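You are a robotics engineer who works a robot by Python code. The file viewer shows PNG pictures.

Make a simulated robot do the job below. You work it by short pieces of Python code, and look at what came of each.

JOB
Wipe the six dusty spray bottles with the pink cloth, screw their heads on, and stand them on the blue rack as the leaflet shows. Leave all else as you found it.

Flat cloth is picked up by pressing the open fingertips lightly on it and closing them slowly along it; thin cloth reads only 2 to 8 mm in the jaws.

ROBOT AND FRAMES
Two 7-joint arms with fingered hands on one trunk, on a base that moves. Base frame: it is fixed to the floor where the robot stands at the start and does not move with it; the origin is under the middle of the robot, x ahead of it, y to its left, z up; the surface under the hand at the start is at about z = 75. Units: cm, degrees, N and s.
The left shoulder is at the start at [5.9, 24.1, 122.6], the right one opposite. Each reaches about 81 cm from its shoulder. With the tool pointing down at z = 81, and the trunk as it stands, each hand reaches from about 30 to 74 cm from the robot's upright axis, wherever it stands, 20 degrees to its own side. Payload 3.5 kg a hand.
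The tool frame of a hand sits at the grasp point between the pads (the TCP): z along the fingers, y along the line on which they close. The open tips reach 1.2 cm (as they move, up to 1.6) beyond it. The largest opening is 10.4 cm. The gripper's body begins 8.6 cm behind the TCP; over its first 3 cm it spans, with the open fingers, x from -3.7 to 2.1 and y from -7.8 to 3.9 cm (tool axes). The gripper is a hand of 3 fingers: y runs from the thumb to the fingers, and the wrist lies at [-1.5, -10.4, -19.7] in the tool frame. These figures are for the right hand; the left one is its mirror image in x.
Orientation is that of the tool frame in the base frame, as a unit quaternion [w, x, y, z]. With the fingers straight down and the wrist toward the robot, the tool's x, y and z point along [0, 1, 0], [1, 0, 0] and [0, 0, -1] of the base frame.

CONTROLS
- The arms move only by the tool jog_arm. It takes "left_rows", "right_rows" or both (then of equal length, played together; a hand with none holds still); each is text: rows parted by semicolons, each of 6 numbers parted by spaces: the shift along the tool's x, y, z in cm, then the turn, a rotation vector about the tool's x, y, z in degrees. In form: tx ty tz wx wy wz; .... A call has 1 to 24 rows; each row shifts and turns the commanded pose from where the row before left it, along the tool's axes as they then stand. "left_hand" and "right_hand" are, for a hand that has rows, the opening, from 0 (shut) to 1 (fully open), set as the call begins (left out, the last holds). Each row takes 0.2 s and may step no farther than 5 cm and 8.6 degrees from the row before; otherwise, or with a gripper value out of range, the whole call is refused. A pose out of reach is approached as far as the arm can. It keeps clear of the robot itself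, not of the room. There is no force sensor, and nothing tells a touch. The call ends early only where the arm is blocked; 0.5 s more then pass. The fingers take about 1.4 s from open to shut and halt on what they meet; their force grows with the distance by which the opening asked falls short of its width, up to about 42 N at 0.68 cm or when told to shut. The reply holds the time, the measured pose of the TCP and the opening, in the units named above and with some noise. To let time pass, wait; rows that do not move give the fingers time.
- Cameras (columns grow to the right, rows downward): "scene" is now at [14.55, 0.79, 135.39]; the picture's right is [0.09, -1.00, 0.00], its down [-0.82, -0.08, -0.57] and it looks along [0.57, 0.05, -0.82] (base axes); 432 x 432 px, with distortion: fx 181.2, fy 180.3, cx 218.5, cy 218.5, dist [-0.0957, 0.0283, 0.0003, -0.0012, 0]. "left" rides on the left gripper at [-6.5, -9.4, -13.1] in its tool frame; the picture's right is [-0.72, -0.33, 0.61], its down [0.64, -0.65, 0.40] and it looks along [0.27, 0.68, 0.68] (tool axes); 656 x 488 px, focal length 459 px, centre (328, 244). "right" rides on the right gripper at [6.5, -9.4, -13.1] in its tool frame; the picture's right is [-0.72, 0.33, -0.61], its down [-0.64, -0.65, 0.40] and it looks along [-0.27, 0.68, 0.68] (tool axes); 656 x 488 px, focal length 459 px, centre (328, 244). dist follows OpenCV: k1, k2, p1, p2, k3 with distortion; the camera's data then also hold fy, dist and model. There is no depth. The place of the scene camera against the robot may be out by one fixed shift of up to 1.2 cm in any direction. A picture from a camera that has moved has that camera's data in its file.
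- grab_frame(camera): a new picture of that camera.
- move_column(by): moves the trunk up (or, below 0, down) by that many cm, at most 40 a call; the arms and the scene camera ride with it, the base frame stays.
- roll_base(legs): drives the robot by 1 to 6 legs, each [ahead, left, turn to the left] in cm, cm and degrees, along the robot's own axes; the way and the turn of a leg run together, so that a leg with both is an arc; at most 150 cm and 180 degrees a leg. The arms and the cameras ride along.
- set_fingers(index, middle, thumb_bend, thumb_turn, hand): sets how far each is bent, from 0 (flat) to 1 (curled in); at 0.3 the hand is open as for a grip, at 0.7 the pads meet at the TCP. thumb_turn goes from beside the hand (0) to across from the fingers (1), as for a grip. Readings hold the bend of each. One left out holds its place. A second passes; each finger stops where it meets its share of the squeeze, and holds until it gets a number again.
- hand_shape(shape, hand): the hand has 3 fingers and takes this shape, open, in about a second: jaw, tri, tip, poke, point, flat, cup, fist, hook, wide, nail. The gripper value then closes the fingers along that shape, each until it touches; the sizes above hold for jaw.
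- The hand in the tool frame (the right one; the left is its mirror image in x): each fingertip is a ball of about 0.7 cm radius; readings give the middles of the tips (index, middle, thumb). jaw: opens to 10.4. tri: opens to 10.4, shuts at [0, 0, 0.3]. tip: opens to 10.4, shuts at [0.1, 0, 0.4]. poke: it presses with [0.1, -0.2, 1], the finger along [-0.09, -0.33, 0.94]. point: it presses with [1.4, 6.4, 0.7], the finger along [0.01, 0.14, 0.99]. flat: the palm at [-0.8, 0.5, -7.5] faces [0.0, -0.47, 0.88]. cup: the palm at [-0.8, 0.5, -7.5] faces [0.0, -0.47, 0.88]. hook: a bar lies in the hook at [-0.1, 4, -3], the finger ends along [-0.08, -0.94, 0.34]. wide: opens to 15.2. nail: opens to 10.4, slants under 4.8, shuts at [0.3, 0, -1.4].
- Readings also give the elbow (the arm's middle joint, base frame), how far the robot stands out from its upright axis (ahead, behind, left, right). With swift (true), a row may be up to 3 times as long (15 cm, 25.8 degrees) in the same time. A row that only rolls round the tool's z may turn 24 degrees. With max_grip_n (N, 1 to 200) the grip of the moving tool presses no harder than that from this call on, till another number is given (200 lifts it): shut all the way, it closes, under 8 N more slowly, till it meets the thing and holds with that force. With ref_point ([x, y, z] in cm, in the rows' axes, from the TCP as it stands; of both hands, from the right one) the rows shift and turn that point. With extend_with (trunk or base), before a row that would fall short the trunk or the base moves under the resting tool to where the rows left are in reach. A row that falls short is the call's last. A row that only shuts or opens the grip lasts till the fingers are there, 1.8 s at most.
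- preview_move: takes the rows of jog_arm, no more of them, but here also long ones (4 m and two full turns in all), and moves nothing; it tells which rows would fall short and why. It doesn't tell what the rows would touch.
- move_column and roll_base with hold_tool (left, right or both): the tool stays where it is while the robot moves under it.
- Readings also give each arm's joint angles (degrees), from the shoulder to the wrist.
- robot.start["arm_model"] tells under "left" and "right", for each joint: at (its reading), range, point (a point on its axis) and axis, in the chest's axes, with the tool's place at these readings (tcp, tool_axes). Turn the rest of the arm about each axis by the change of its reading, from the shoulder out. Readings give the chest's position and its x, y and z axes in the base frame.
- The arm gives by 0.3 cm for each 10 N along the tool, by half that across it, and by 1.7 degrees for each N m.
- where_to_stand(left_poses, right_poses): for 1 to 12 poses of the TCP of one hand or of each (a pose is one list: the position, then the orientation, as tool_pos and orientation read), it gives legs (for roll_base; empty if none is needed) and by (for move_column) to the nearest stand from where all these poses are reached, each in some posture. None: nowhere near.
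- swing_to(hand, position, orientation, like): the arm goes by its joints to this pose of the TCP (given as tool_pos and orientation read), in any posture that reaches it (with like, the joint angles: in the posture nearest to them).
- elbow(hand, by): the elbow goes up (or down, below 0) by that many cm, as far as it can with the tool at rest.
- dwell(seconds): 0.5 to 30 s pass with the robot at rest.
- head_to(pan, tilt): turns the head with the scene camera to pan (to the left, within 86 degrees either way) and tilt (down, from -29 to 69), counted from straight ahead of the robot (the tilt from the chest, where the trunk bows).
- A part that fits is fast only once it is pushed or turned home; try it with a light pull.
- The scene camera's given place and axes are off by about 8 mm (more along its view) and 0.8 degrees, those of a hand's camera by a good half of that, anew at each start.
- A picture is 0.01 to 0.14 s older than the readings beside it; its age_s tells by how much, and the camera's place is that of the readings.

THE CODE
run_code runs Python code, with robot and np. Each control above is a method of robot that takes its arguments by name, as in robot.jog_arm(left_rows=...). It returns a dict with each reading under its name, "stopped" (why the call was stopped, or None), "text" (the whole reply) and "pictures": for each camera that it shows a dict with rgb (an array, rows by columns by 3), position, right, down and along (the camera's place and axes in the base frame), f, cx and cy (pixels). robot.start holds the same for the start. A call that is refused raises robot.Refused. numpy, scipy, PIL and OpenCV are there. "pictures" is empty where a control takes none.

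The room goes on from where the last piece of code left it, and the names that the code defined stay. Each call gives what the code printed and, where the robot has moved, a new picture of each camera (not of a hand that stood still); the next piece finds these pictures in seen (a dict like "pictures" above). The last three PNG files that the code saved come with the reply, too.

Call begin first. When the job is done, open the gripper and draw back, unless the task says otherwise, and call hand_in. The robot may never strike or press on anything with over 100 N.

Request:
begin()

```text
The code runs in /workdir/runs/start0.
time: 0.0
left_tool_pos: [39.44, 22.45, 96.91]
left_orientation: [0.0, 0.707, 0.707, 0.0]
left_finger_gap: 10.35
left_shape: jaw
left_bend: [0.3, 0.3, 0.3, 0.97]
left_fingertips: [[-0.66, 5.74, 0.28], [1.13, 5.9, 0.4], [-0.02, -5.83, 0.17]]
left_joint angles: [16.6, 17.7, -8.3, 143.5, 12.9, -113.3, 20.8]
left_elbow: [14.22, 33.03, 95.01]
right_tool_pos: [55.86, -19.05, 91.81]
right_orientation: [0.0, 0.707, 0.707, 0.0]
right_finger_gap: 10.37
right_shape: jaw
right_bend: [0.3, 0.3, 0.3, 0.97]
right_fingertips: [[0.62, 5.74, 0.26], [-1.07, 5.88, 0.4], [-0.03, -5.9, 0.21]]
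right_joint angles: [45.3, 29.8, -39.6, 101.8, 24.0, -83.9, 40.3]
right_elbow: [24.78, -37.43, 102.86]
trunk travel left (down, up): [-32.3, 43.1]
robot x, y, heading: [-0.09, -0.02, -0.1]
stands out: [63.4, 24.0, 38.9, 45.0]
chest position: [4.03, -0.0, 122.96]
chest axes: [[0.9939, 0.0, -0.1099], [0.0, 1.0, 0.0], [0.1099, 0.0, 0.9939]]
head pan, tilt: [5.4, 55.1]
at 0 s; pictures: scene, right, left
```

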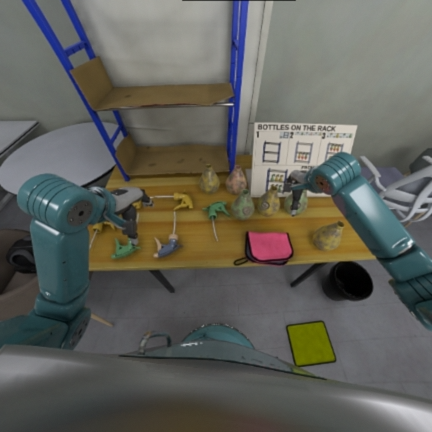

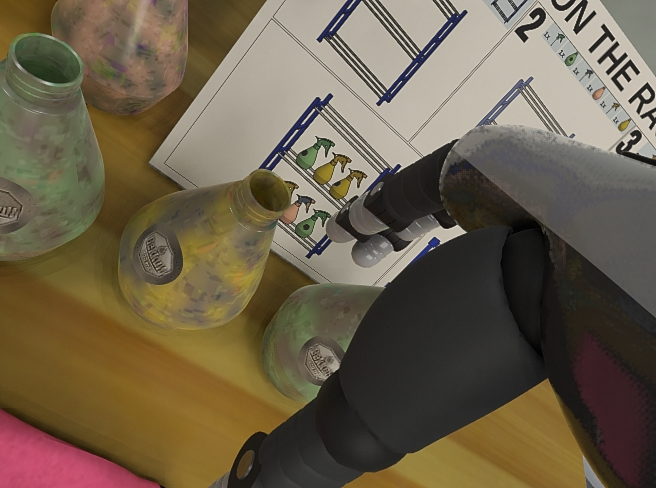

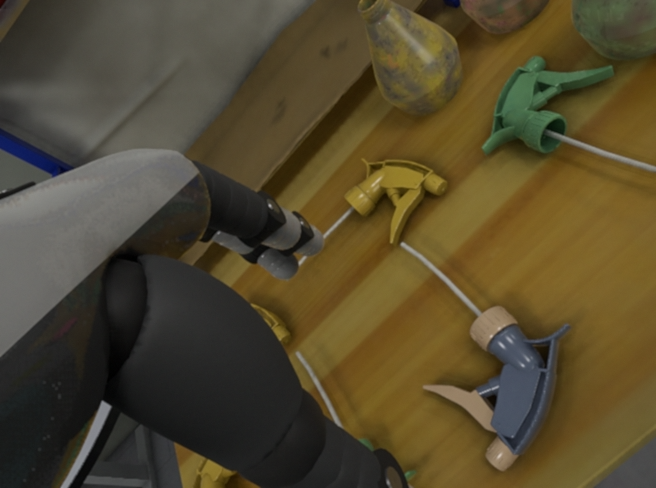

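```python
import json, cv2, os
from PIL import Image
print(os.getcwd(), os.listdir('.'))
print(robot.start.keys())
print(robot.start['arm_model'])
for k,v in robot.start['pictures'].items():
    print(k, {a:b for a,b in v.items() if a!='rgb'})
im=robot.start['pictures']['scene']['rgb']
Image.fromarray(im).resize((1296,1296),Image.LANCZOS).save('s0.png')
print([m for m in dir(robot) if not m.startswith('_')])
```

```text
/workdir/runs/start0 ['now.json', '.link', '.new', '.mark', '.shown', 'printed.txt', 'pics']
dict_keys(['stopped', 'text', 'time', 'left_tool_pos', 'left_orientation', 'left_finger_gap', 'left_shape', 'left_bend', 'left_fingertips', 'left_joint angles', 'left_elbow', 'right_tool_pos', 'right_orientation', 'right_finger_gap', 'right_shape', 'right_bend', 'right_fingertips', 'right_joint angles', 'right_elbow', 'trunk travel left (down, up)', 'robot x, y, heading', 'stands out', 'chest position', 'chest axes', 'head pan, tilt', 'pictures', 'arm_model'])
{'left': {'at': [16.61, 17.73, -8.31, 143.49, 12.85, -113.33, 20.84], 'range': [[-66.0, 170.0], [-23.0, 147.0], [-147.0, 147.0], [2.0, 144.0], [-164.0, 164.0], [-115.0, 115.0], [-172.0, 172.0]], 'point': [[2.0, 17.35, 0.0], [2.0, 24.05, 0.0], [4.46, 26.81, -8.26], [12.97, 32.84, -26.84], [18.8, 30.14, -20.03], [25.48, 23.95, -3.43], [29.25, 23.95, -7.43]], 'axis': [[0.0, -1.0, 0.0], [0.9583, 0.0, 0.2859], [-0.2723, -0.3046, 0.9127], [-0.0523, -0.9425, -0.3301], [-0.3528, 0.3267, -0.8768], [-0.2589, -0.9346, -0.2441], [-0.686, -0.0001, 0.7276]], 'slides': [False, False, False, False, False, False, False], 'tcp': [38.03, 22.44, -21.89], 'tool_axes': [[0.0, 1.0, 0.0001], [0.9939, 0.0, 0.1099], [0.1099, 0.0001, -0.9939]]}, 'right': {'at': [45.29, 29.81, -39.59, 101.82, 24.02, -83.9, 40.26], 'range': [[-66.0, 170.0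], [-23.0, 147.0], [-147.0, 147.0], [2.0, 144.0], [-164.0, 164.0], [-115.0, 115.0], [-172.0, 172.0]], 'point': [[2.0, -17.35, 0.0], [2.0, -24.05, 0.0], [7.58, -28.55, -5.52], [22.8, -37.46, -17.48], [30.55, -32.8, -15.06], [42.38, -20.62, -6.67], [46.15, -20.62, -10.68]], 'axis': [[0.0, -1.0, 0.0], [-0.7036, 0.0, -0.7106], [0.6166, -0.4971, -0.6105], [0.1762, -0.6686, 0.7224], [0.6247, 0.6431, 0.4429], [0.4706, -0.7627, 0.4436], [0.6859, 0.0, -0.7277]], 'slides': [False, False, False, False, False, False, False], 'tcp': [54.93, -19.12, -25.13], 'tool_axes': [[-0.0005, 1.0, -0.0005], [0.9939, 0.0005, 0.1098], [0.1098, -0.0004, -0.9939]]}}
scene {'position': array([ 14.55,   0.79, 135.39]), 'right': array([ 0.0938, -0.9956,  0.    ]), 'down': array([-0.8169, -0.0769, -0.5716]), 'along': array([ 0.5691,  0.0536, -0.8205]), 'f': 181.2, 'cx': 218.5, 'cy': 218.5, 'fy': 180.3, 'dist': array([-0.0957,  0.0283,  0.0003, -0.0012,  0.    ]), 'model': 'radial', 'age_s': 0.048}
right {'position': array([ 46.47, -12.56, 104.94]), 'right': array([ 0.3274, -0.7184,  0.6137]), 'down': array([-0.6521, -0.6419, -0.4034]), 'along': array([ 0.6838, -0.2681, -0.6786]), 'f': 459.1, 'cx': 328.0, 'cy': 244.0, 'age_s': 0.043}
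left {'position': array([ 29.94,  16.09, 109.96]), 'right': array([-0.3264, -0.7186, -0.6141]), 'down': array([-0.6515,  0.6418, -0.4046]), 'along': array([ 0.6848,  0.268 , -0.6777]), 'f': 459.1, 'cx': 328.0, 'cy': 244.0, 'age_s': 0.051}
['Refused', 'start']
at 0 s; pictures: s0.png
```

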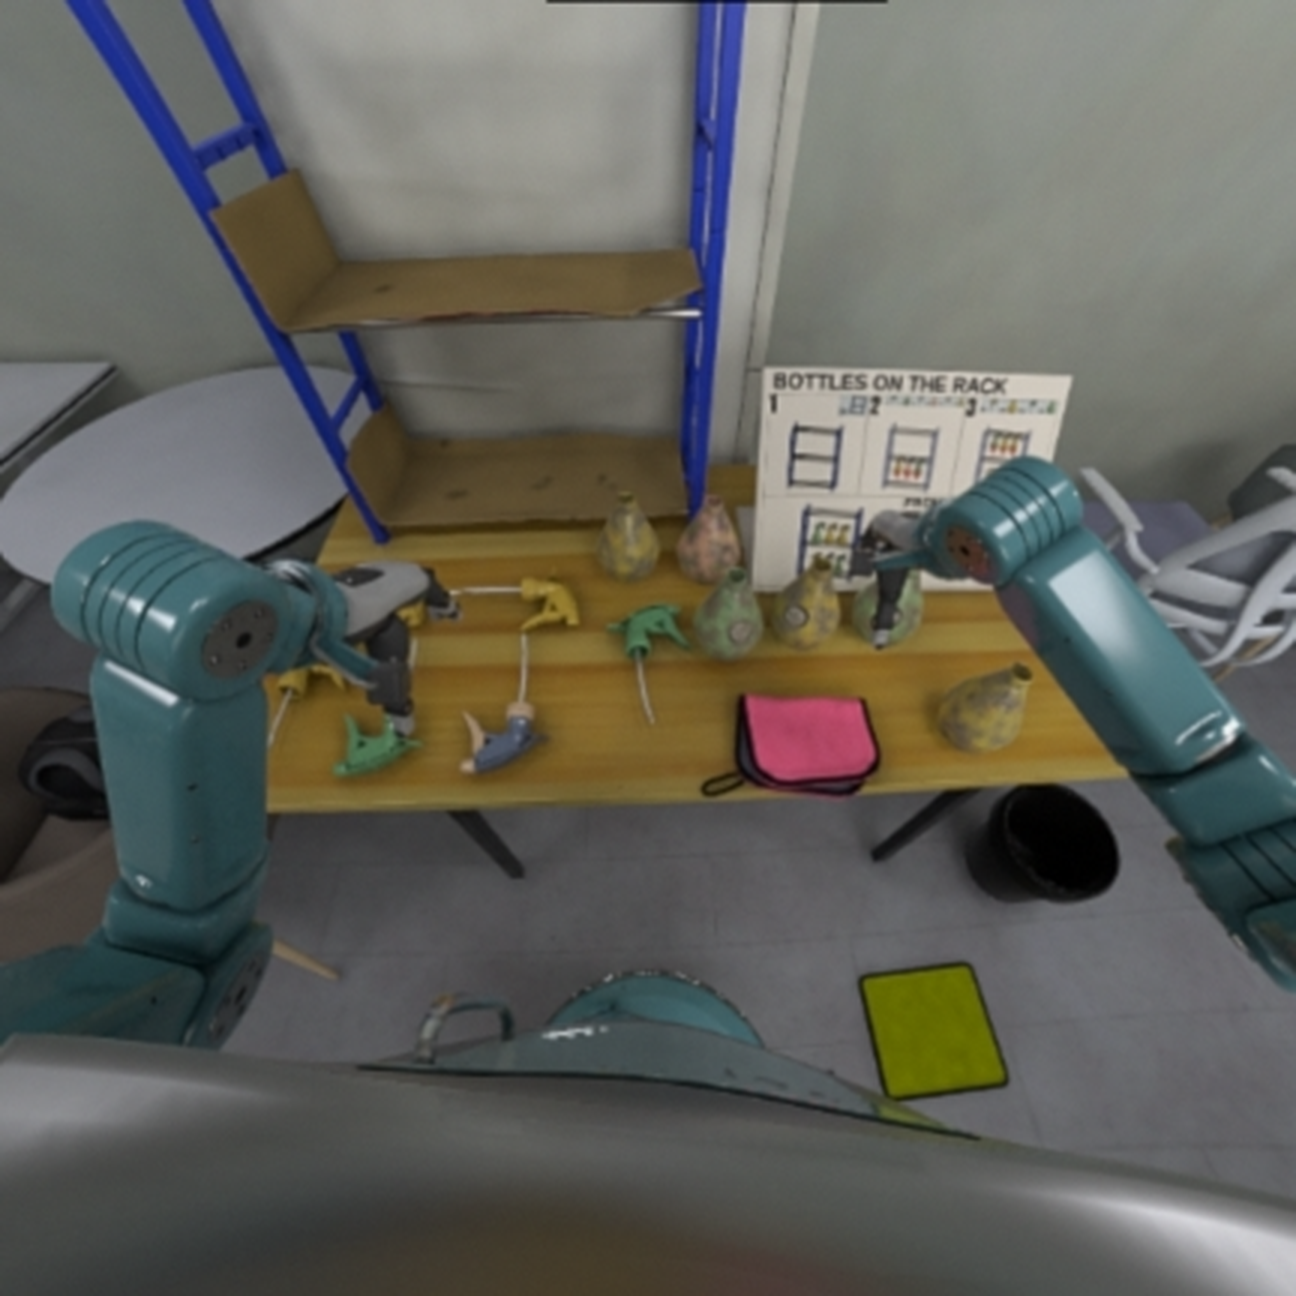

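```python
import time, datetime
lib = r'''
import numpy as np, cv2, json, time
from PIL import Image, ImageDraw
from scipy.spatial.transform import Rotation as Rot, Slerp
np.set_printoptions(precision=2, suppress=True, linewidth=160)
def q2R(q): return Rot.from_quat([q[1],q[2],q[3],q[0]]).as_matrix()
def R2q(R):
    q=Rot.from_matrix(R).as_quat(); return [float(q[3]),float(q[0]),float(q[1]),float(q[2])]
def unit(v):
    v=np.array(v,float); return v/np.linalg.norm(v)
def rv(axis,deg): return Rot.from_rotvec(unit(axis)*np.radians(deg)).as_matrix()
def Rz(d): return rv([0,0,1],d)
def Ry(d): return rv([0,1,0],d)
def Rx(d): return rv([1,0,0],d)
def Rzy(z,y):
    z=unit(z); y=np.array(y,float); y=unit(y-z*(y@z)); return np.column_stack([np.cross(y,z),y,z])
def ray(p,u,v):
    if 'dist' in p:
        K=np.array([[p['f'],0,p['cx']],[0,p.get('fy',p['f']),p['cy']],[0,0,1.]])
        x,y=cv2.undistortPointsIter(np.array([[[u,v]]],float),K,np.array(p['dist'],float),None,None,(3,100,1e-9))[0,0]
    else:
        x=(u-p['cx'])/p['f']; y=(v-p['cy'])/p['f']
    return np.array(p['position'],float), unit(np.array(p['right'])*x+np.array(p['down'])*y+np.array(p['along']))
def onz(p,u,v,z=75.):
    o,d=ray(p,u,v); return o+d*(z-o[2])/d[2]
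def onplane(p,u,v,pt,n):
    o,d=ray(p,u,v); n=np.array(n,float); return o+d*((np.array(pt)-o)@n)/(d@n)
def proj(p,P):
    P=np.atleast_2d(np.array(P,float))-np.array(p['position'])
    X=P@np.array(p['right']);Y=P@np.array(p['down']);Z=P@np.array(p['along'])
    x=X/Z;y=Y/Z
    if 'dist' in p:
        k1,k2,p1,p2,k3=p['dist']; r2=x*x+y*y; s=1+k1*r2+k2*r2**2+k3*r2**3
        x,y=x*s+2*p1*x*y+p2*(r2+2*x*x), y*s+p1*(r2+2*y*y)+2*p2*x*y
    o=np.column_stack([p['cx']+p['f']*x,p['cy']+p.get('fy',p['f'])*y])
    return o[0] if len(o)==1 else o
def tri(obs):
    A=np.zeros((3,3));b=np.zeros(3);L=[]
    for p,u,v in obs:
        o,d=ray(p,u,v);M=np.eye(3)-np.outer(d,d);A+=M;b+=M@o;L.append((M,o))
    X=np.linalg.solve(A,b)
    return X,[round(float(np.linalg.norm(M@(X-o))),2) for M,o in L]
def crop(p,box,name,s=4,grid=0):
    im=p['rgb'] if isinstance(p,dict) else p
    x0,y0,x1,y1=[int(b) for b in box]
    I=Image.fromarray(im).crop((x0,y0,x1,y1)).resize((int((x1-x0)*s),int((y1-y0)*s)),Image.BICUBIC)
    if grid:
        d=ImageDraw.Draw(I)
        for x in range((x0//grid+1)*grid,x1,grid):
            d.line([((x-x0+.5)*s,0),((x-x0+.5)*s,8)],fill=(255,0,0)); d.text(((x-x0)*s+3,8),str(x),fill=(255,255,255))
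            for y in range((y0//grid+1)*grid,y1,grid):
                cx,cy=(x-x0+.5)*s,(y-y0+.5)*s
                d.ellipse([cx-1,cy-1,cx+1,cy+1],fill=(255,0,0))
        for y in range((y0//grid+1)*grid,y1,grid):
            d.line([(0,(y-y0+.5)*s),(8,(y-y0+.5)*s)],fill=(255,0,0)); d.text((10,(y-y0)*s-3),str(y),fill=(255,255,255))
    if name: I.save(name)
    return I
'''
open('/workdir/lib1.py','w').write(lib)
exec(lib)
S0=robot.start['pictures']['scene']
for n,(u,v) in dict(tabFL=(272,808),tabFR=(1120,778),rackFL=(383,540),rackFR=(695,520),cloth=(808,742),b1=(627,560),b2=(708,560),b3=(728,637),b4=(806,622),b5=(886,620),b6=(975,722),leafL=(756,590),leafR=(1010,588),hy=(548,600),hg=(650,628),hb=(505,745),hg2=(378,750),hy2=(310,675),tabBack=(730,466)).items():
    print(n,onz(S0,u/3,v/3))
```

```text
tabFL [30.3  47.62 75.  ]
tabFR [ 43.35 -54.39  75.  ]
rackFL [75.37 51.4  75.  ]
rackFR [84.38  0.8  75.  ]
cloth [ 45.23 -15.17  75.  ]
b1 [74.07 10.83 75.  ]
b2 [75.27 -1.68 75.  ]
b3 [60.52 -5.01 75.  ]
b4 [ 64.29 -16.11  75.  ]
b5 [ 65.83 -27.89  75.  ]
b6 [ 49.87 -37.24  75.  ]
leafL [69.72 -9.03 75.  ]
leafR [ 74.4  -48.92  75.  ]
hy [64.88 21.34 75.  ]
hg [61.07  5.95 75.  ]
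hb [41.35 21.81 75.  ]
hg2 [39.   37.49 75.  ]
hy2 [48.77 51.42 75.  ]
tabBack [99.88 -4.85 75.  ]
at 0 s; pictures: none, as the robot has not moved
```

```python
lib2 = r'''
ST={}
def upd(r):
    for k,v in r.items():
        if k not in('pictures','text','arm_model'): ST[k]=v
    if r.get('stopped'): print('STOPPED:',r['stopped'])
    for k,v in r.get('pictures',{}).items(): PIC[k]=v
    return r
PIC={}
def pose(h): return np.array(ST[h+'_tool_pos'],float), q2R(ST[h+'_orientation'])
def rows_between(p0,R0,p1,R1,step=4.,ang=7.5,n=None):
    d=np.linalg.norm(p1-p0); rvv=Rot.from_matrix(R0.T@R1).as_rotvec(); a=np.degrees(np.linalg.norm(rvv))
    if n is None: n=max(1,int(np.ceil(max(d/step,a/ang))))
    rows=[];R=R0
    for i in range(n):
        t=R.T@(p1-p0)/n
        rows.append(list(t)+list(np.degrees(rvv)/n))
        R=R@Rot.from_rotvec(rvv/n).as_matrix()
    return rows
def fmt(rows): return '; '.join(' '.join('%.4f'%x for x in r) for r in rows)
def jog(h,rows,grip=None,**kw):
    r=None
    for i in range(0,len(rows),24):
        a={h+'_rows':fmt(rows[i:i+24])}
        if grip is not None and i==0: a[h+'_hand']=grip
        a.update(kw)
        r=upd(robot.jog_arm(**a))
        if r.get('stopped'): break
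    return r
def err(h,p1,R1):
    p,R=pose(h); return p-p1, np.degrees(np.linalg.norm(Rot.from_matrix(R1.T@R).as_rotvec()))
def move(h,p1=None,R1=None,grip=None,step=4.,ang=7.5,quiet=False,**kw):
    p0,R0=pose(h)
    p1=p0 if p1 is None else np.array(p1,float); R1=R0 if R1 is None else R1
    r=jog(h,rows_between(p0,R0,p1,R1,step,ang),grip,**kw)
    e,a=err(h,p1,R1)
    if not quiet or np.linalg.norm(e)>0.5 or a>2: print(h,'at',pose(h)[0],'err',e,'%.1f deg'%a,'gap',ST[h+'_finger_gap'],'q',ST[h+'_joint angles'])
    return r
def prev(h,p1,R1=None):
    p0,R0=pose(h); R1=R0 if R1 is None else R1
    r=robot.preview_move(**{h+'_rows':fmt(rows_between(p0,R0,np.array(p1,float),R1,n=8))}); print(r['text']); return r
def grab(c):
    r=robot.grab_frame(camera=c); upd(r); return r['pictures'][c]
CAMP={'right':np.array([6.5,-9.4,-13.1]),'left':np.array([-6.5,-9.4,-13.1])}
def _camR(h):
    p=robot.start['pictures'][h]; R=q2R(robot.start[h+'_orientation'])
    return R.T@np.column_stack([p['right'],p['down'],p['along']])
CAMR={h:_camR(h) for h in('left','right')}
def show(c,name=None,s=1):
    p=grab(c); I=Image.fromarray(p['rgb'])
    if s!=1: I=I.resize((int(I.width*s),int(I.height*s)),Image.LANCZOS)
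    I.save(name or c+'.png'); return p
RD=np.array([[0,1,0],[1,0,0],[0,0,-1.]])
'''
open('/workdir/lib2.py','w').write(lib2)
exec(lib2)
upd(robot.start)
print(CAMR)
# look pose for right: tool pitched up 20 deg
R=Rz(12)@Ry(-15)@RD
prev('right',[50,-25,106],R)
```

```text
{'left': array([[-0.72,  0.64,  0.27],
       [-0.33, -0.65,  0.68],
       [ 0.61,  0.4 ,  0.68]]), 'right': array([[-0.72, -0.64, -0.27],
       [ 0.33, -0.65,  0.68],
       [-0.61,  0.4 ,  0.68]])}
every row is in reach
right fingertips at the last pose, as now bent (base frame): [[55.4, -23.3, 107.2], [55.8, -24.9, 107.2], [44.4, -26.2, 104.3]]
at 0 s; pictures: scene
```

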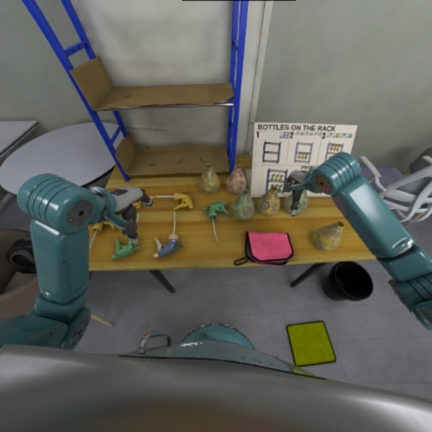

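```python
move('right',[55.9,-19,100])
move('right',[55,-38,103],Rz(-5)@Ry(-18)@RD)
```

```text
right at [ 55.94 -18.89 100.05] err [0.04 0.11 0.05] 0.0 deg gap 10.37 q [53.8, 28.7, -36.4, 105.3, 29.4, -95.7, 39.1]
right at [ 54.95 -38.16 103.36] err [-0.05 -0.16  0.36] 0.4 deg gap 10.37 q [29.7, 57.7, -12.5, 115.0, 36.7, -67.4, 34.8]
at 3 s; pictures: scene, right
```

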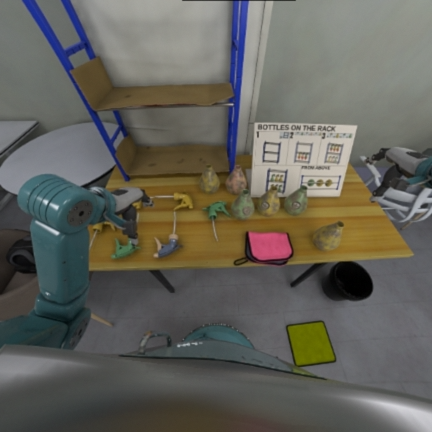

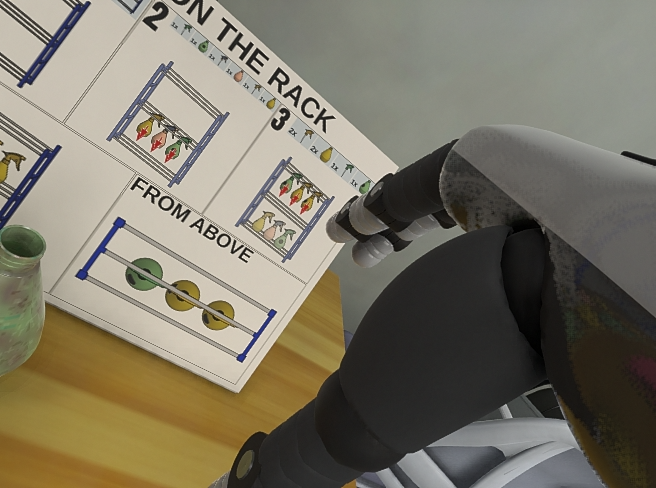

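```python
lib3=r'''
def upright(p,name=None,s=1.5,center=None,fov=None,size=(900,700),f=None):
    # re-render the picture with a level camera looking at pixel 'center'
    c=center or (p['cx'],p['cy'])
    o,d=ray(p,*c)
    r=np.cross(d,[0,0,1.]); r=unit(r); dn=np.cross(d,r)
    F=f or p['f']*s
    W,H=size
    uu,vv=np.meshgrid(np.arange(W)-W/2,np.arange(H)-H/2)
    D=d+uu[...,None]/F*r+vv[...,None]/F*dn
    px=proj(p,o+D.reshape(-1,3)*10).reshape(H,W,2).astype(np.float32)
    im=cv2.remap(p['rgb'],px[...,0],px[...,1],cv2.INTER_CUBIC)
    if name: Image.fromarray(im).save(name)
    return dict(rgb=im,position=o,right=r,down=dn,along=d,f=F,cx=W/2,cy=H/2)
'''
open('/workdir/lib3.py','w').write(lib3); exec(lib3)
A1=PIC['right']
upright(A1,'a.png',s=2.6,center=(190,200),size=(1100,1000))
move('right',[62,-24,103],Rz(0)@Ry(-18)@RD)
A2=PIC['right']
upright(A2,'b.png',s=2,center=(200,220),size=(1100,1000))
```

```text
right at [ 62.1  -23.94 102.62] err [ 0.1   0.06 -0.38] 0.3 deg gap 10.37 q [49.7, 33.3, -31.2, 103.4, 21.4, -75.9, 34.4]
at 4 s; pictures: scene, right, a.png, b.png
```

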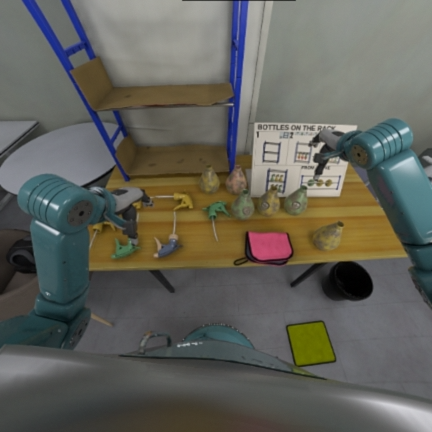

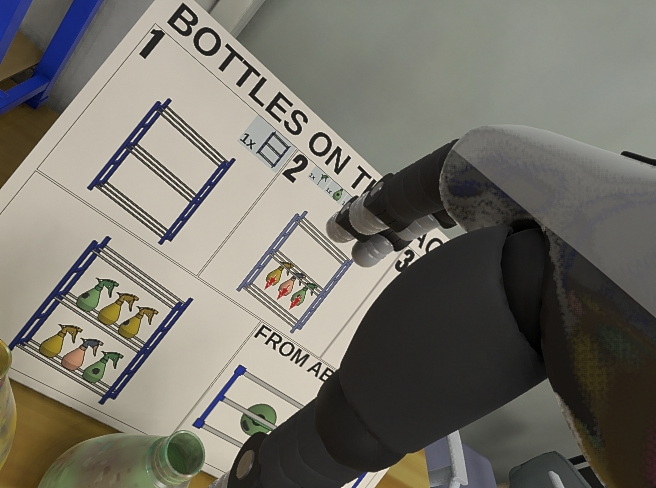

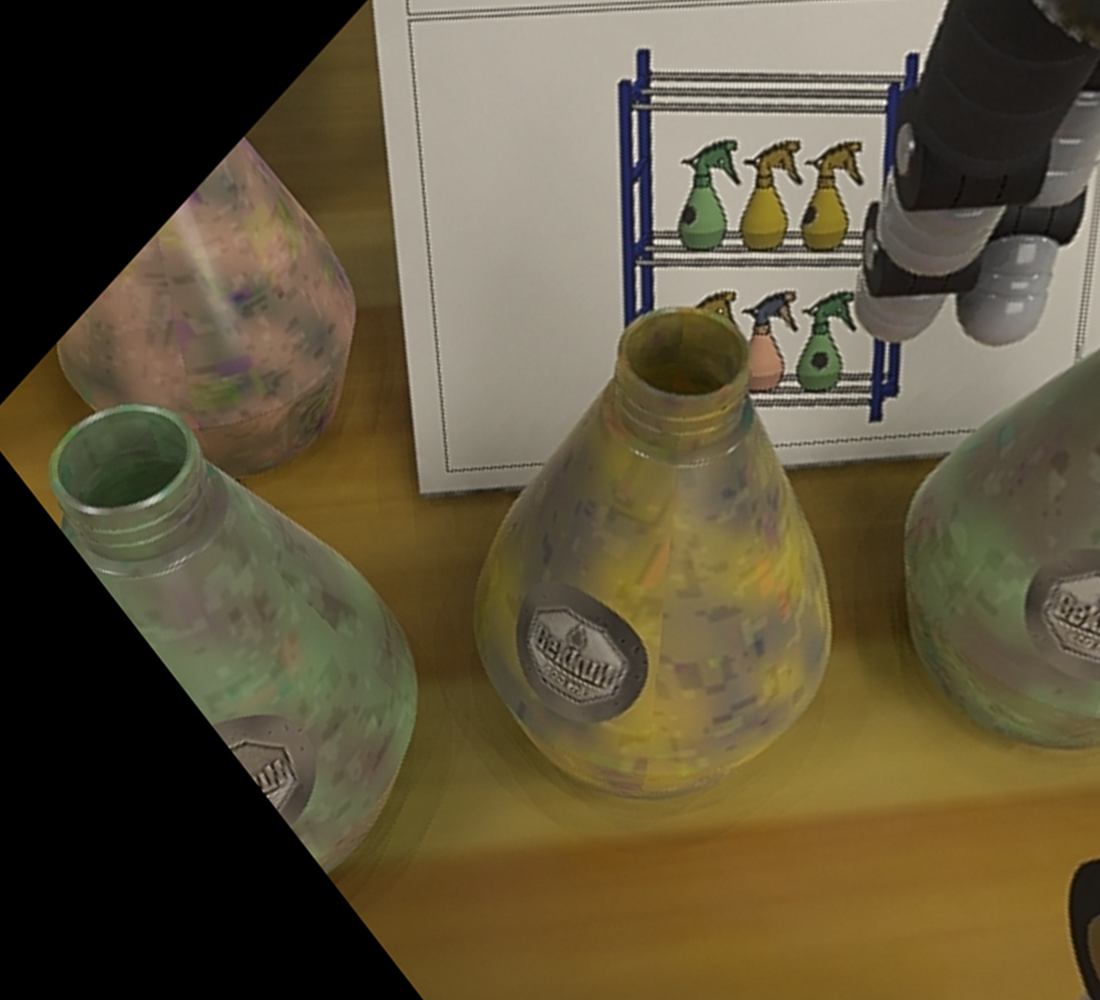

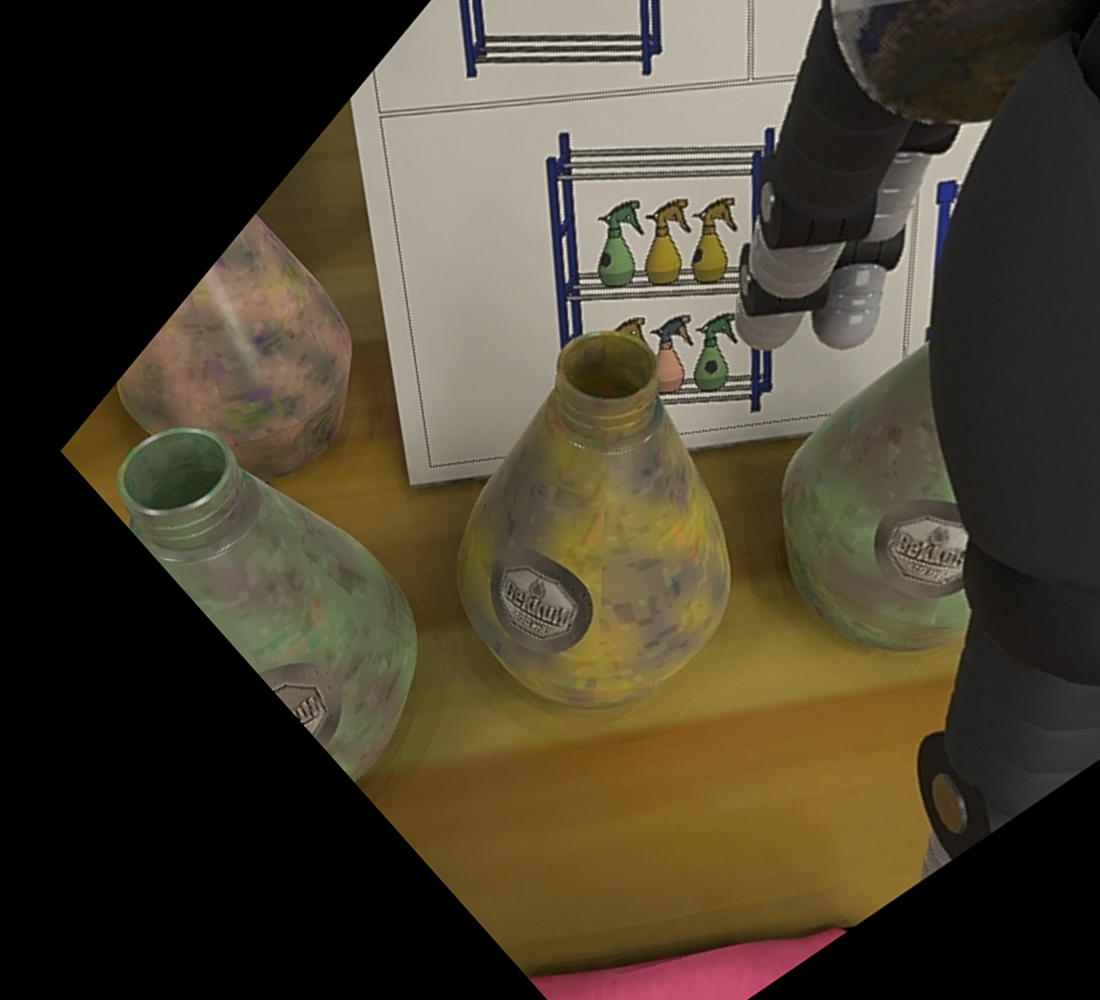

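```python
A2=grab('right')
upright(A2,'a.png',s=2.4,center=(190,230),size=(1200,1100))
move('right',[66,-35,100],Rz(0)@Ry(-22)@RD)
A3=grab('right')
upright(A3,'b.png',s=2.4,center=(200,200),size=(1200,1100))
```

```text
right at [ 65.97 -34.97  99.86] err [-0.03  0.03 -0.14] 0.2 deg gap 10.37 q [45.8, 41.6, -25.2, 89.0, 31.6, -54.7, 22.1]
at 5 s; pictures: scene, right, a.png, b.png
```

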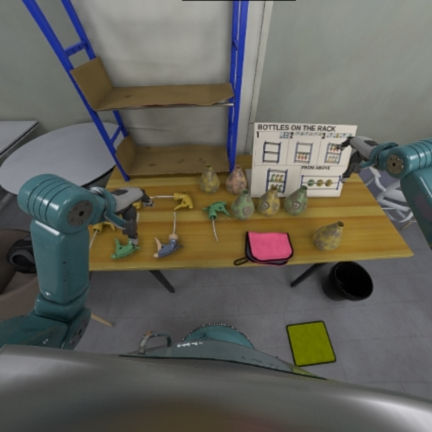

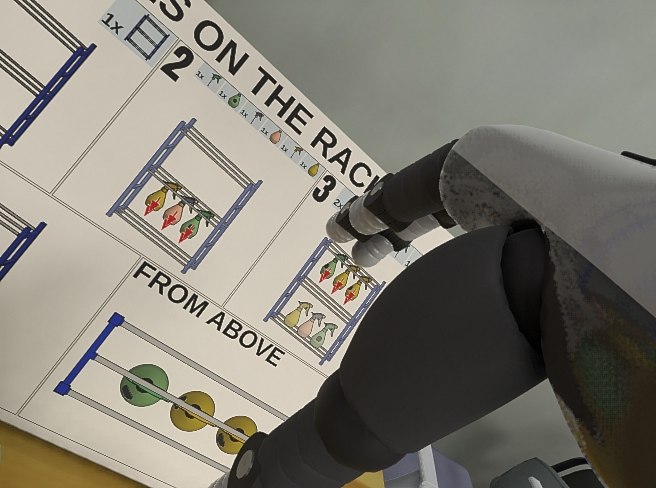

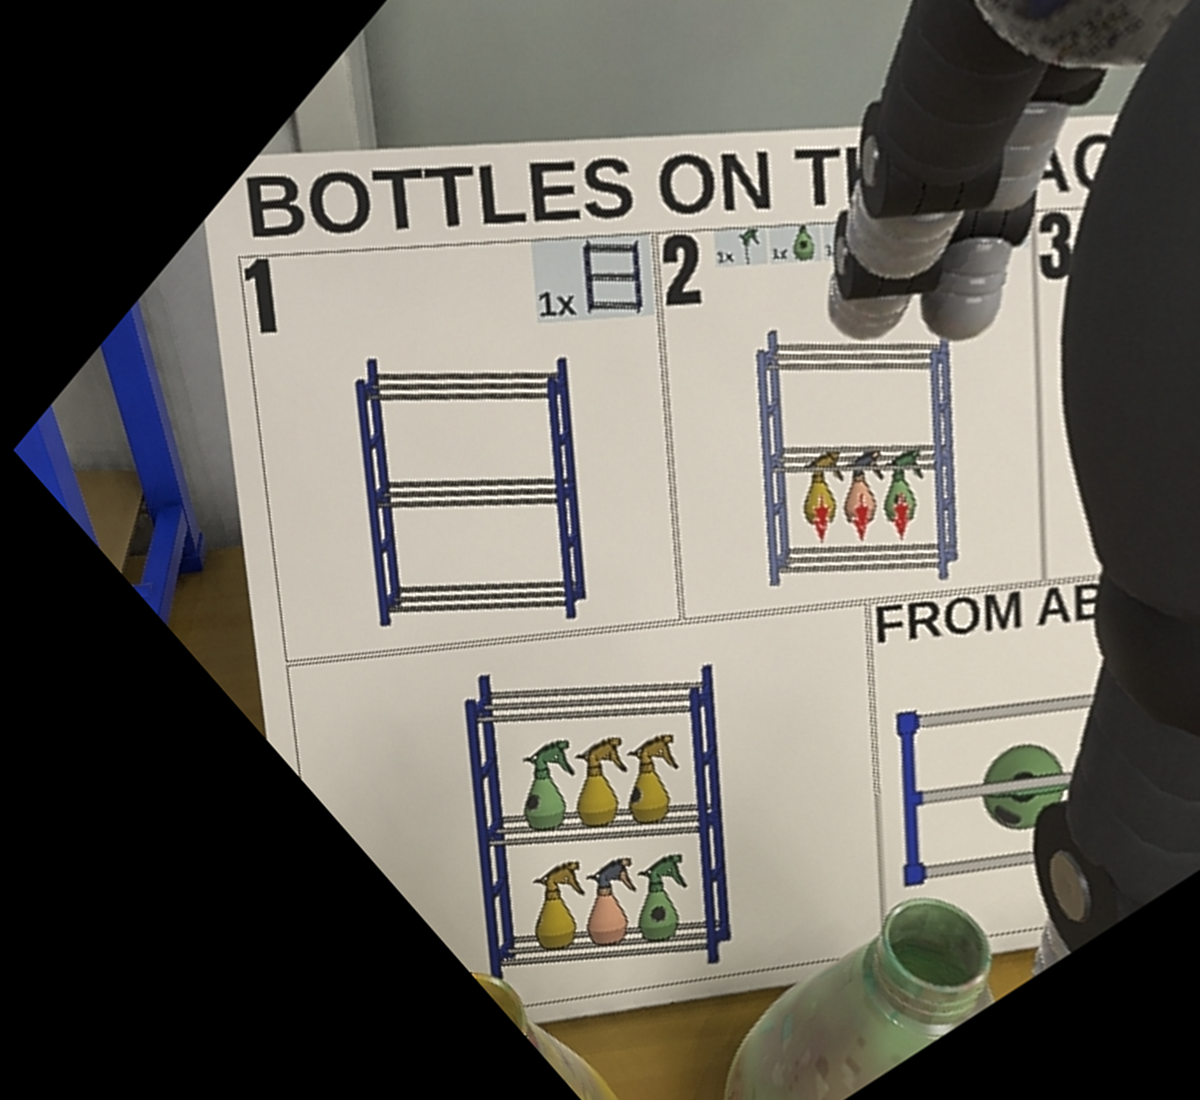

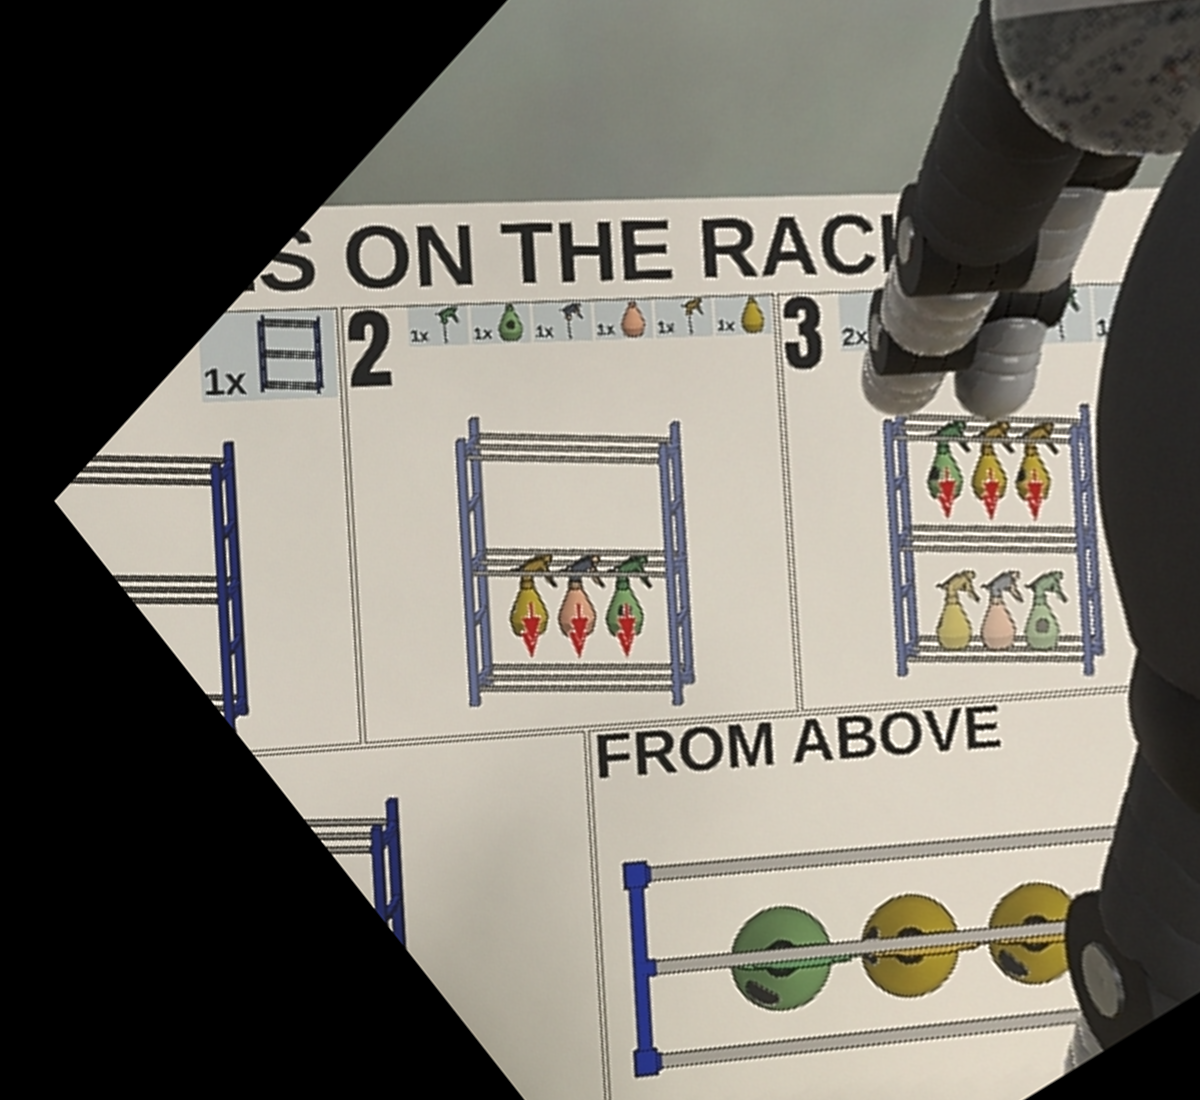

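```python
move('right',[64,-47,101],Rz(0)@Ry(-18)@RD)
A4=grab('right')
upright(A4,'a.png',s=2.4,center=(190,210),size=(1200,1100))
move('right',[50,-30,103],RD)
move('right',[42,-24,100],Ry(25)@RD)
A5=show('right','b.png',1.5)
```

```text
right at [ 63.77 -47.22 101.03] err [-0.23 -0.22  0.03] 0.4 deg gap 10.37 q [47.5, 53.5, -22.4, 77.8, 54.2, -50.8, 3.6]
right at [ 50.09 -29.96 103.  ] err [0.09 0.04 0.  ] 0.5 deg gap 10.38 q [48.2, 52.7, -28.0, 118.5, 47.8, -92.1, 39.3]
right at [ 42.03 -23.78 100.17] err [0.03 0.22 0.17] 0.6 deg gap 10.38 q [61.8, 49.8, -47.5, 118.4, 65.9, -105.8, 54.0]
at 10 s; pictures: scene, right, a.png, b.png
```

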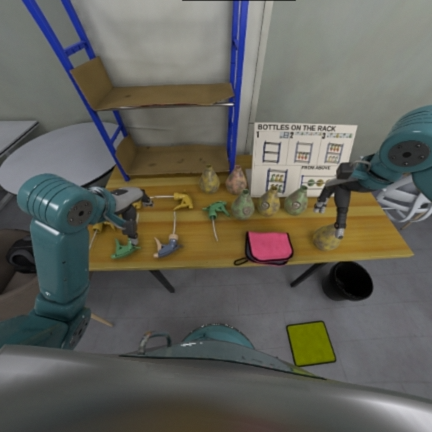

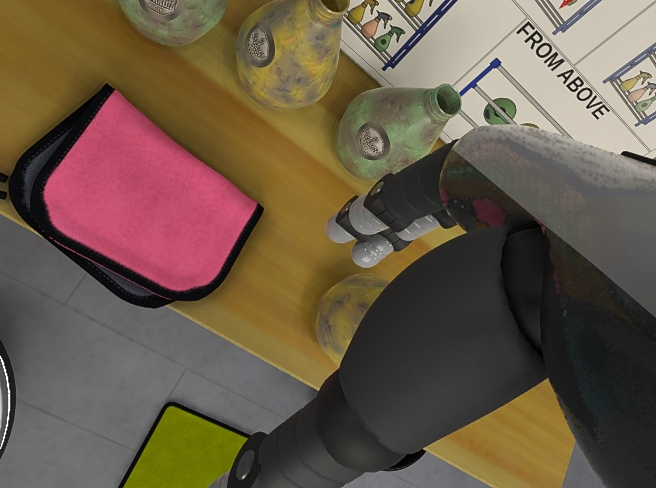

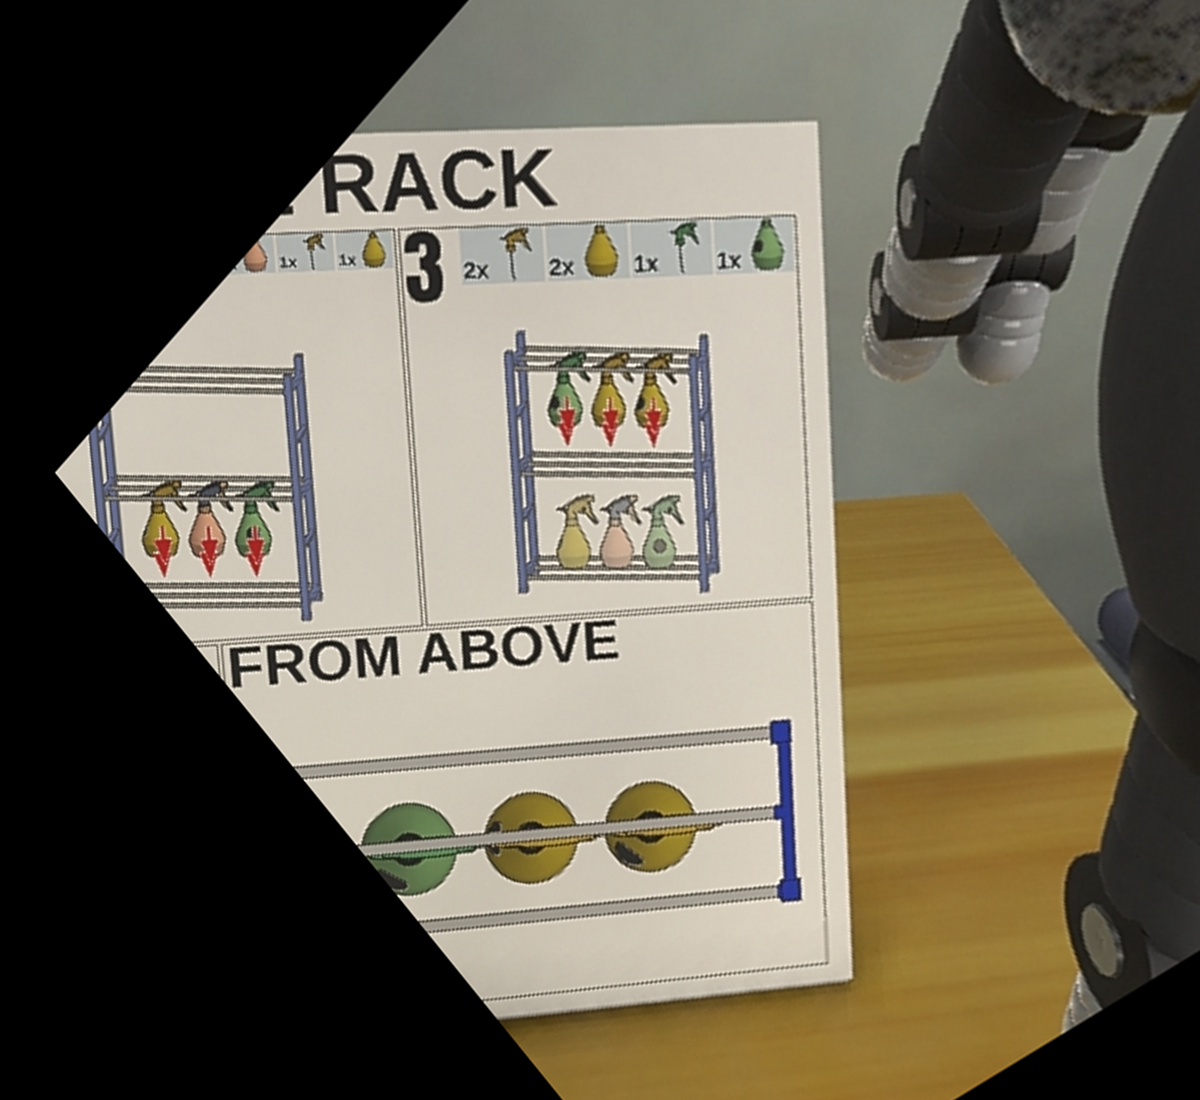

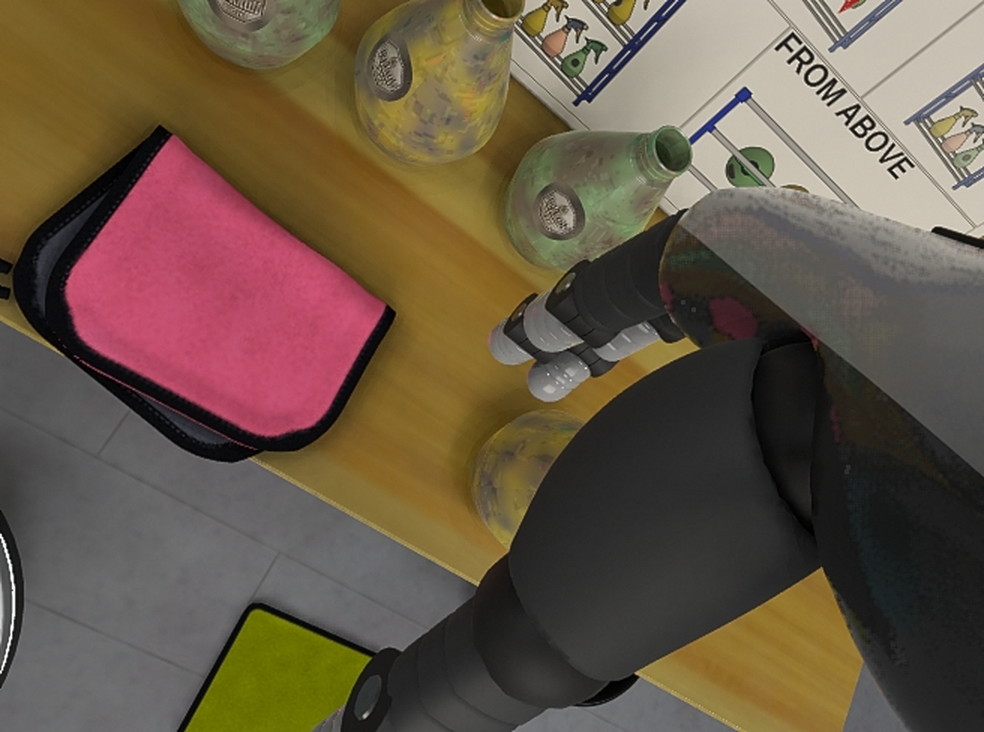

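```python
for i in range(5):
    r=robot.grab_frame(camera='right'); p=r['pictures']['right']
    print(r.get('time'), r.get('right_tool_pos'), r.get('right_orientation'), p['position'], np.round(p['along'],4).tolist(), r.get('right_joint angles'))
print(r.keys()); print(r['text'])
print(os.listdir('pics')[:10]); print(open('now.json').read()[:1500])
```

```text
None None None [ 38.86 -17.07 115.88] [0.3398, -0.2712, -0.9006] None
None None None [ 38.86 -17.07 115.88] [0.3398, -0.2712, -0.9006] None
None None None [ 38.86 -17.07 115.88] [0.3398, -0.2712, -0.9006] None
None None None [ 38.86 -17.07 115.88] [0.3398, -0.2712, -0.9006] None
None None None [ 38.86 -17.07 115.88] [0.3398, -0.2712, -0.9006] None
dict_keys(['stopped', 'text', 'taken', 'pictures'])
taken
['001_scene.png', '021_right.json', '014_right.json', '001_right.png', '012_right.png', '011_right.json', '000_scene.png', '000_left.json', '003_right.png', '006_scene.png']
{"scene": "pics/018_scene", "right": "pics/018_right", "left": "pics/018_left"}
at 10 s; pictures: none, as the robot has not moved
```

```python
for i in range(5):
    r=upd(robot.dwell(seconds=0.5)); p=grab('right')
    print(r.get('time'), r.get('right_tool_pos'), r.get('right_orientation'), p['position'], np.round(p['along'],4).tolist(), r.get('right_joint angles'), r['chest position'], r['robot x, y, heading'])
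```

```text
10.0 [42.02, -23.79, 100.18] [-0.149, 0.691, 0.691, -0.151] [ 38.87 -17.27 116.08] [0.3409, -0.2708, -0.9003] [61.7, 49.8, -47.3, 118.4, 65.9, -105.7, 53.9] [4.02, -0.0, 122.96] [-0.09, -0.02, -0.1]
10.5 [42.03, -23.8, 100.17] [-0.149, 0.691, 0.691, -0.151] [ 38.87 -17.28 116.07] [0.341, -0.2708, -0.9002] [61.6, 49.8, -47.3, 118.4, 65.9, -105.7, 53.9] [4.03, -0.0, 122.96] [-0.09, -0.02, -0.1]
11.0 [42.03, -23.81, 100.17] [-0.149, 0.691, 0.691, -0.151] [ 38.87 -17.28 116.07] [0.3411, -0.2709, -0.9002] [61.7, 49.8, -47.3, 118.4, 65.9, -105.7, 53.9] [4.03, -0.0, 122.96] [-0.09, -0.02, -0.1]
11.6 [42.03, -23.8, 100.17] [-0.149, 0.691, 0.691, -0.151] [ 38.87 -17.28 116.07] [0.3412, -0.2709, -0.9002] [61.7, 49.8, -47.3, 118.4, 65.9, -105.7, 53.9] [4.03, -0.0, 122.96] [-0.09, -0.02, -0.1]
12.1 [42.03, -23.8, 100.17] [-0.149, 0.691, 0.691, -0.151] [ 38.87 -17.27 116.07] [0.3411, -0.2708, -0.9002] [61.7, 49.8, -47.3, 118.4, 65.9, -105.7, 53.9] [4.03, -0.0, 122.96] [-0.09, -0.02, -0.1]
at 12 s; pictures: scene
```

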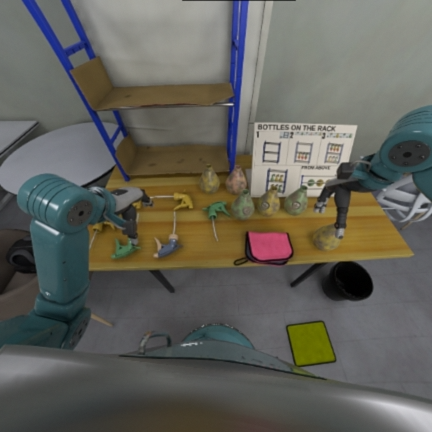

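```python
lib2b=r'''
CMD={}
def sync(h=None):
    upd(robot.dwell(seconds=0.5))
    for k in ([h] if h else ['left','right']): CMD[k]=pose(k)
def apply_rows(p,R,rows):
    p=p.copy()
    for r in rows:
        p=p+R@np.array(r[:3]); R=R@Rot.from_rotvec(np.radians(r[3:])).as_matrix()
    return p,R
def move(h,p1=None,R1=None,grip=None,step=4.,ang=7.5,quiet=False,n=None,**kw):
    p0,R0=CMD[h]
    p1=p0 if p1 is None else np.array(p1,float); R1=R0 if R1 is None else R1
    r=jog(h,rows_between(p0,R0,p1,R1,step,ang,n),grip,**kw)
    CMD[h]=(p1,R1)
    e,a=err(h,p1,R1)
    if r.get('stopped'):
        print(r['text'][:600]); sync(h)
    if not quiet or np.linalg.norm(e)>0.6 or a>2: print(h,'at',pose(h)[0],'err',e,'%.1f deg'%a,'gap',ST[h+'_finger_gap'],'q',ST[h+'_joint angles'])
    if r.get('stopped'): raise RuntimeError('stopped')
    return r
def snap(c):
    upd(robot.dwell(seconds=0.5)); p=dict(grab(c)); p['cam']=c
    if c!='scene': p['tool']=pose(c)
    return p
def aim(h,campos,target,px,roll_ref):
    # tool pose so that camera at campos sees target at pixel px, nearest to orientation roll_ref
    d_t=CAMR[h]@unit([(px[0]-328)/459.1,(px[1]-244)/459.1,1])
    d0=roll_ref@d_t; d1=unit(np.array(target,float)-np.array(campos,float))
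    ax=np.cross(d0,d1); a=np.degrees(np.arctan2(np.linalg.norm(ax),d0@d1))
    R=rv(ax,a)@roll_ref
    return np.array(campos,float)-R@CAMP[h],R
'''
open('/workdir/lib2b.py','w').write(lib2b); exec(lib2b)
sync()
VR=[snap('right')]
T=[71,-22,83]
for cp,roll in [([42,-22,114],0),([45,-40,114],10),([50,-45,116],35),([48,-8,116],-25),([52,-20,122],-10),([55,-28,118],30),([38,-28,108],15),([45,-14,112],20)]:
    p,R=aim('right',cp,T,(200,180),Rz(roll)@RD)
    print(p,R[:,2])
    r=robot.preview_move(right_rows=fmt(rows_between(*CMD['right'],p,R,n=8)))
    if 'every row' in r['text'] and p[2]>96:
        move('right',p,R); VR.append(snap('right'))
    else: print(r['text'][:200])
def sheet(L,name,cols=3,s=0.6):
    ims=[cv2.resize(p['rgb'] if isinstance(p,dict) else p,None,fx=s,fy=s,interpolation=cv2.INTER_AREA if s<1 else cv2.INTER_CUBIC) for p in L]
    h=max(i.shape[0] for i in ims); w=max(i.shape[1] for i in ims)
    rows=(len(ims)+cols-1)//cols
    S=np.zeros((rows*h,cols*w,3),np.uint8)
    for k,i in enumerate(ims): S[(k//cols)*h:(k//cols)*h+i.shape[0],(k%cols)*w:(k%cols)*w+i.shape[1]]=i
    Image.fromarray(S).save(name)
sheet(VR,'a.png')
```

```text
[ 51.83 -28.83 101.4 ] [ 0.04 -0.02 -1.  ]
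right at [ 51.73 -28.92 101.42] err [-0.1  -0.09  0.02] 0.5 deg gap 10.38 q [56.0, 57.4, -43.8, 116.9, 46.7, -81.9, 46.3]
[ 55.78 -39.89 100.36] [-0.02  0.21 -0.98]
right at [ 55.79 -39.89 100.3 ] err [ 0.01 -0.   -0.06] 0.4 deg gap 10.38 q [54.8, 61.0, -35.1, 79.0, 88.4, -66.0, -12.6]
[ 60.94 -42.67 102.69] [-0.03  0.1  -0.99]
right at [ 60.83 -42.79 102.59] err [-0.11 -0.12 -0.1 ] 0.5 deg gap 10.38 q [78.1, 43.8, -39.4, 39.9, 86.1, -82.4, -50.7]
[ 52.44 -18.81 103.13] [-0.06 -0.05 -1.  ]
right at [ 52.4  -18.97 103.03] err [-0.04 -0.16 -0.1 ] 0.2 deg gap 10.38 q [75.3, 32.1, -62.5, 107.4, 38.9, -113.4, 81.2]
[ 56.65 -27.27 106.91] [-0.25  0.05 -0.97]
right at [ 56.71 -27.25 106.69] err [ 0.06  0.02 -0.22] 0.6 deg gap 10.38 q [82.8, 42.0, -57.5, 86.6, 61.7, -96.6, 44.4]
[ 63.61 -32.21 103.5 ] [-0.19 -0.19 -0.96]
right at [ 63.63 -32.26 103.3 ] err [ 0.02 -0.05 -0.2 ] 0.5 deg gap 10.38 q [85.5, 33.7, -58.3, 53.9, 67.9, -82.4, -13.7]
[ 51.17 -32.62  97.64] [ 0.22 -0.01 -0.97]
right at [ 51.33 -32.68  97.39] err [ 0.16 -0.06 -0.25] 0.5 deg gap 10.38 q [49.1, 73.7, -52.4, 118.9, 42.7, -48.9, 41.8]
[ 54.8  -24.03 101.72] [ 0.   -0.34 -0.94]
right at [ 54.86 -24.14 101.75] err [ 0.06 -0.11  0.03] 0.6 deg gap 10.38 q [72.0, 39.8, -61.3, 107.2, 35.6, -98.0, 41.9]
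at 29 s; pictures: scene, right, a.png
```

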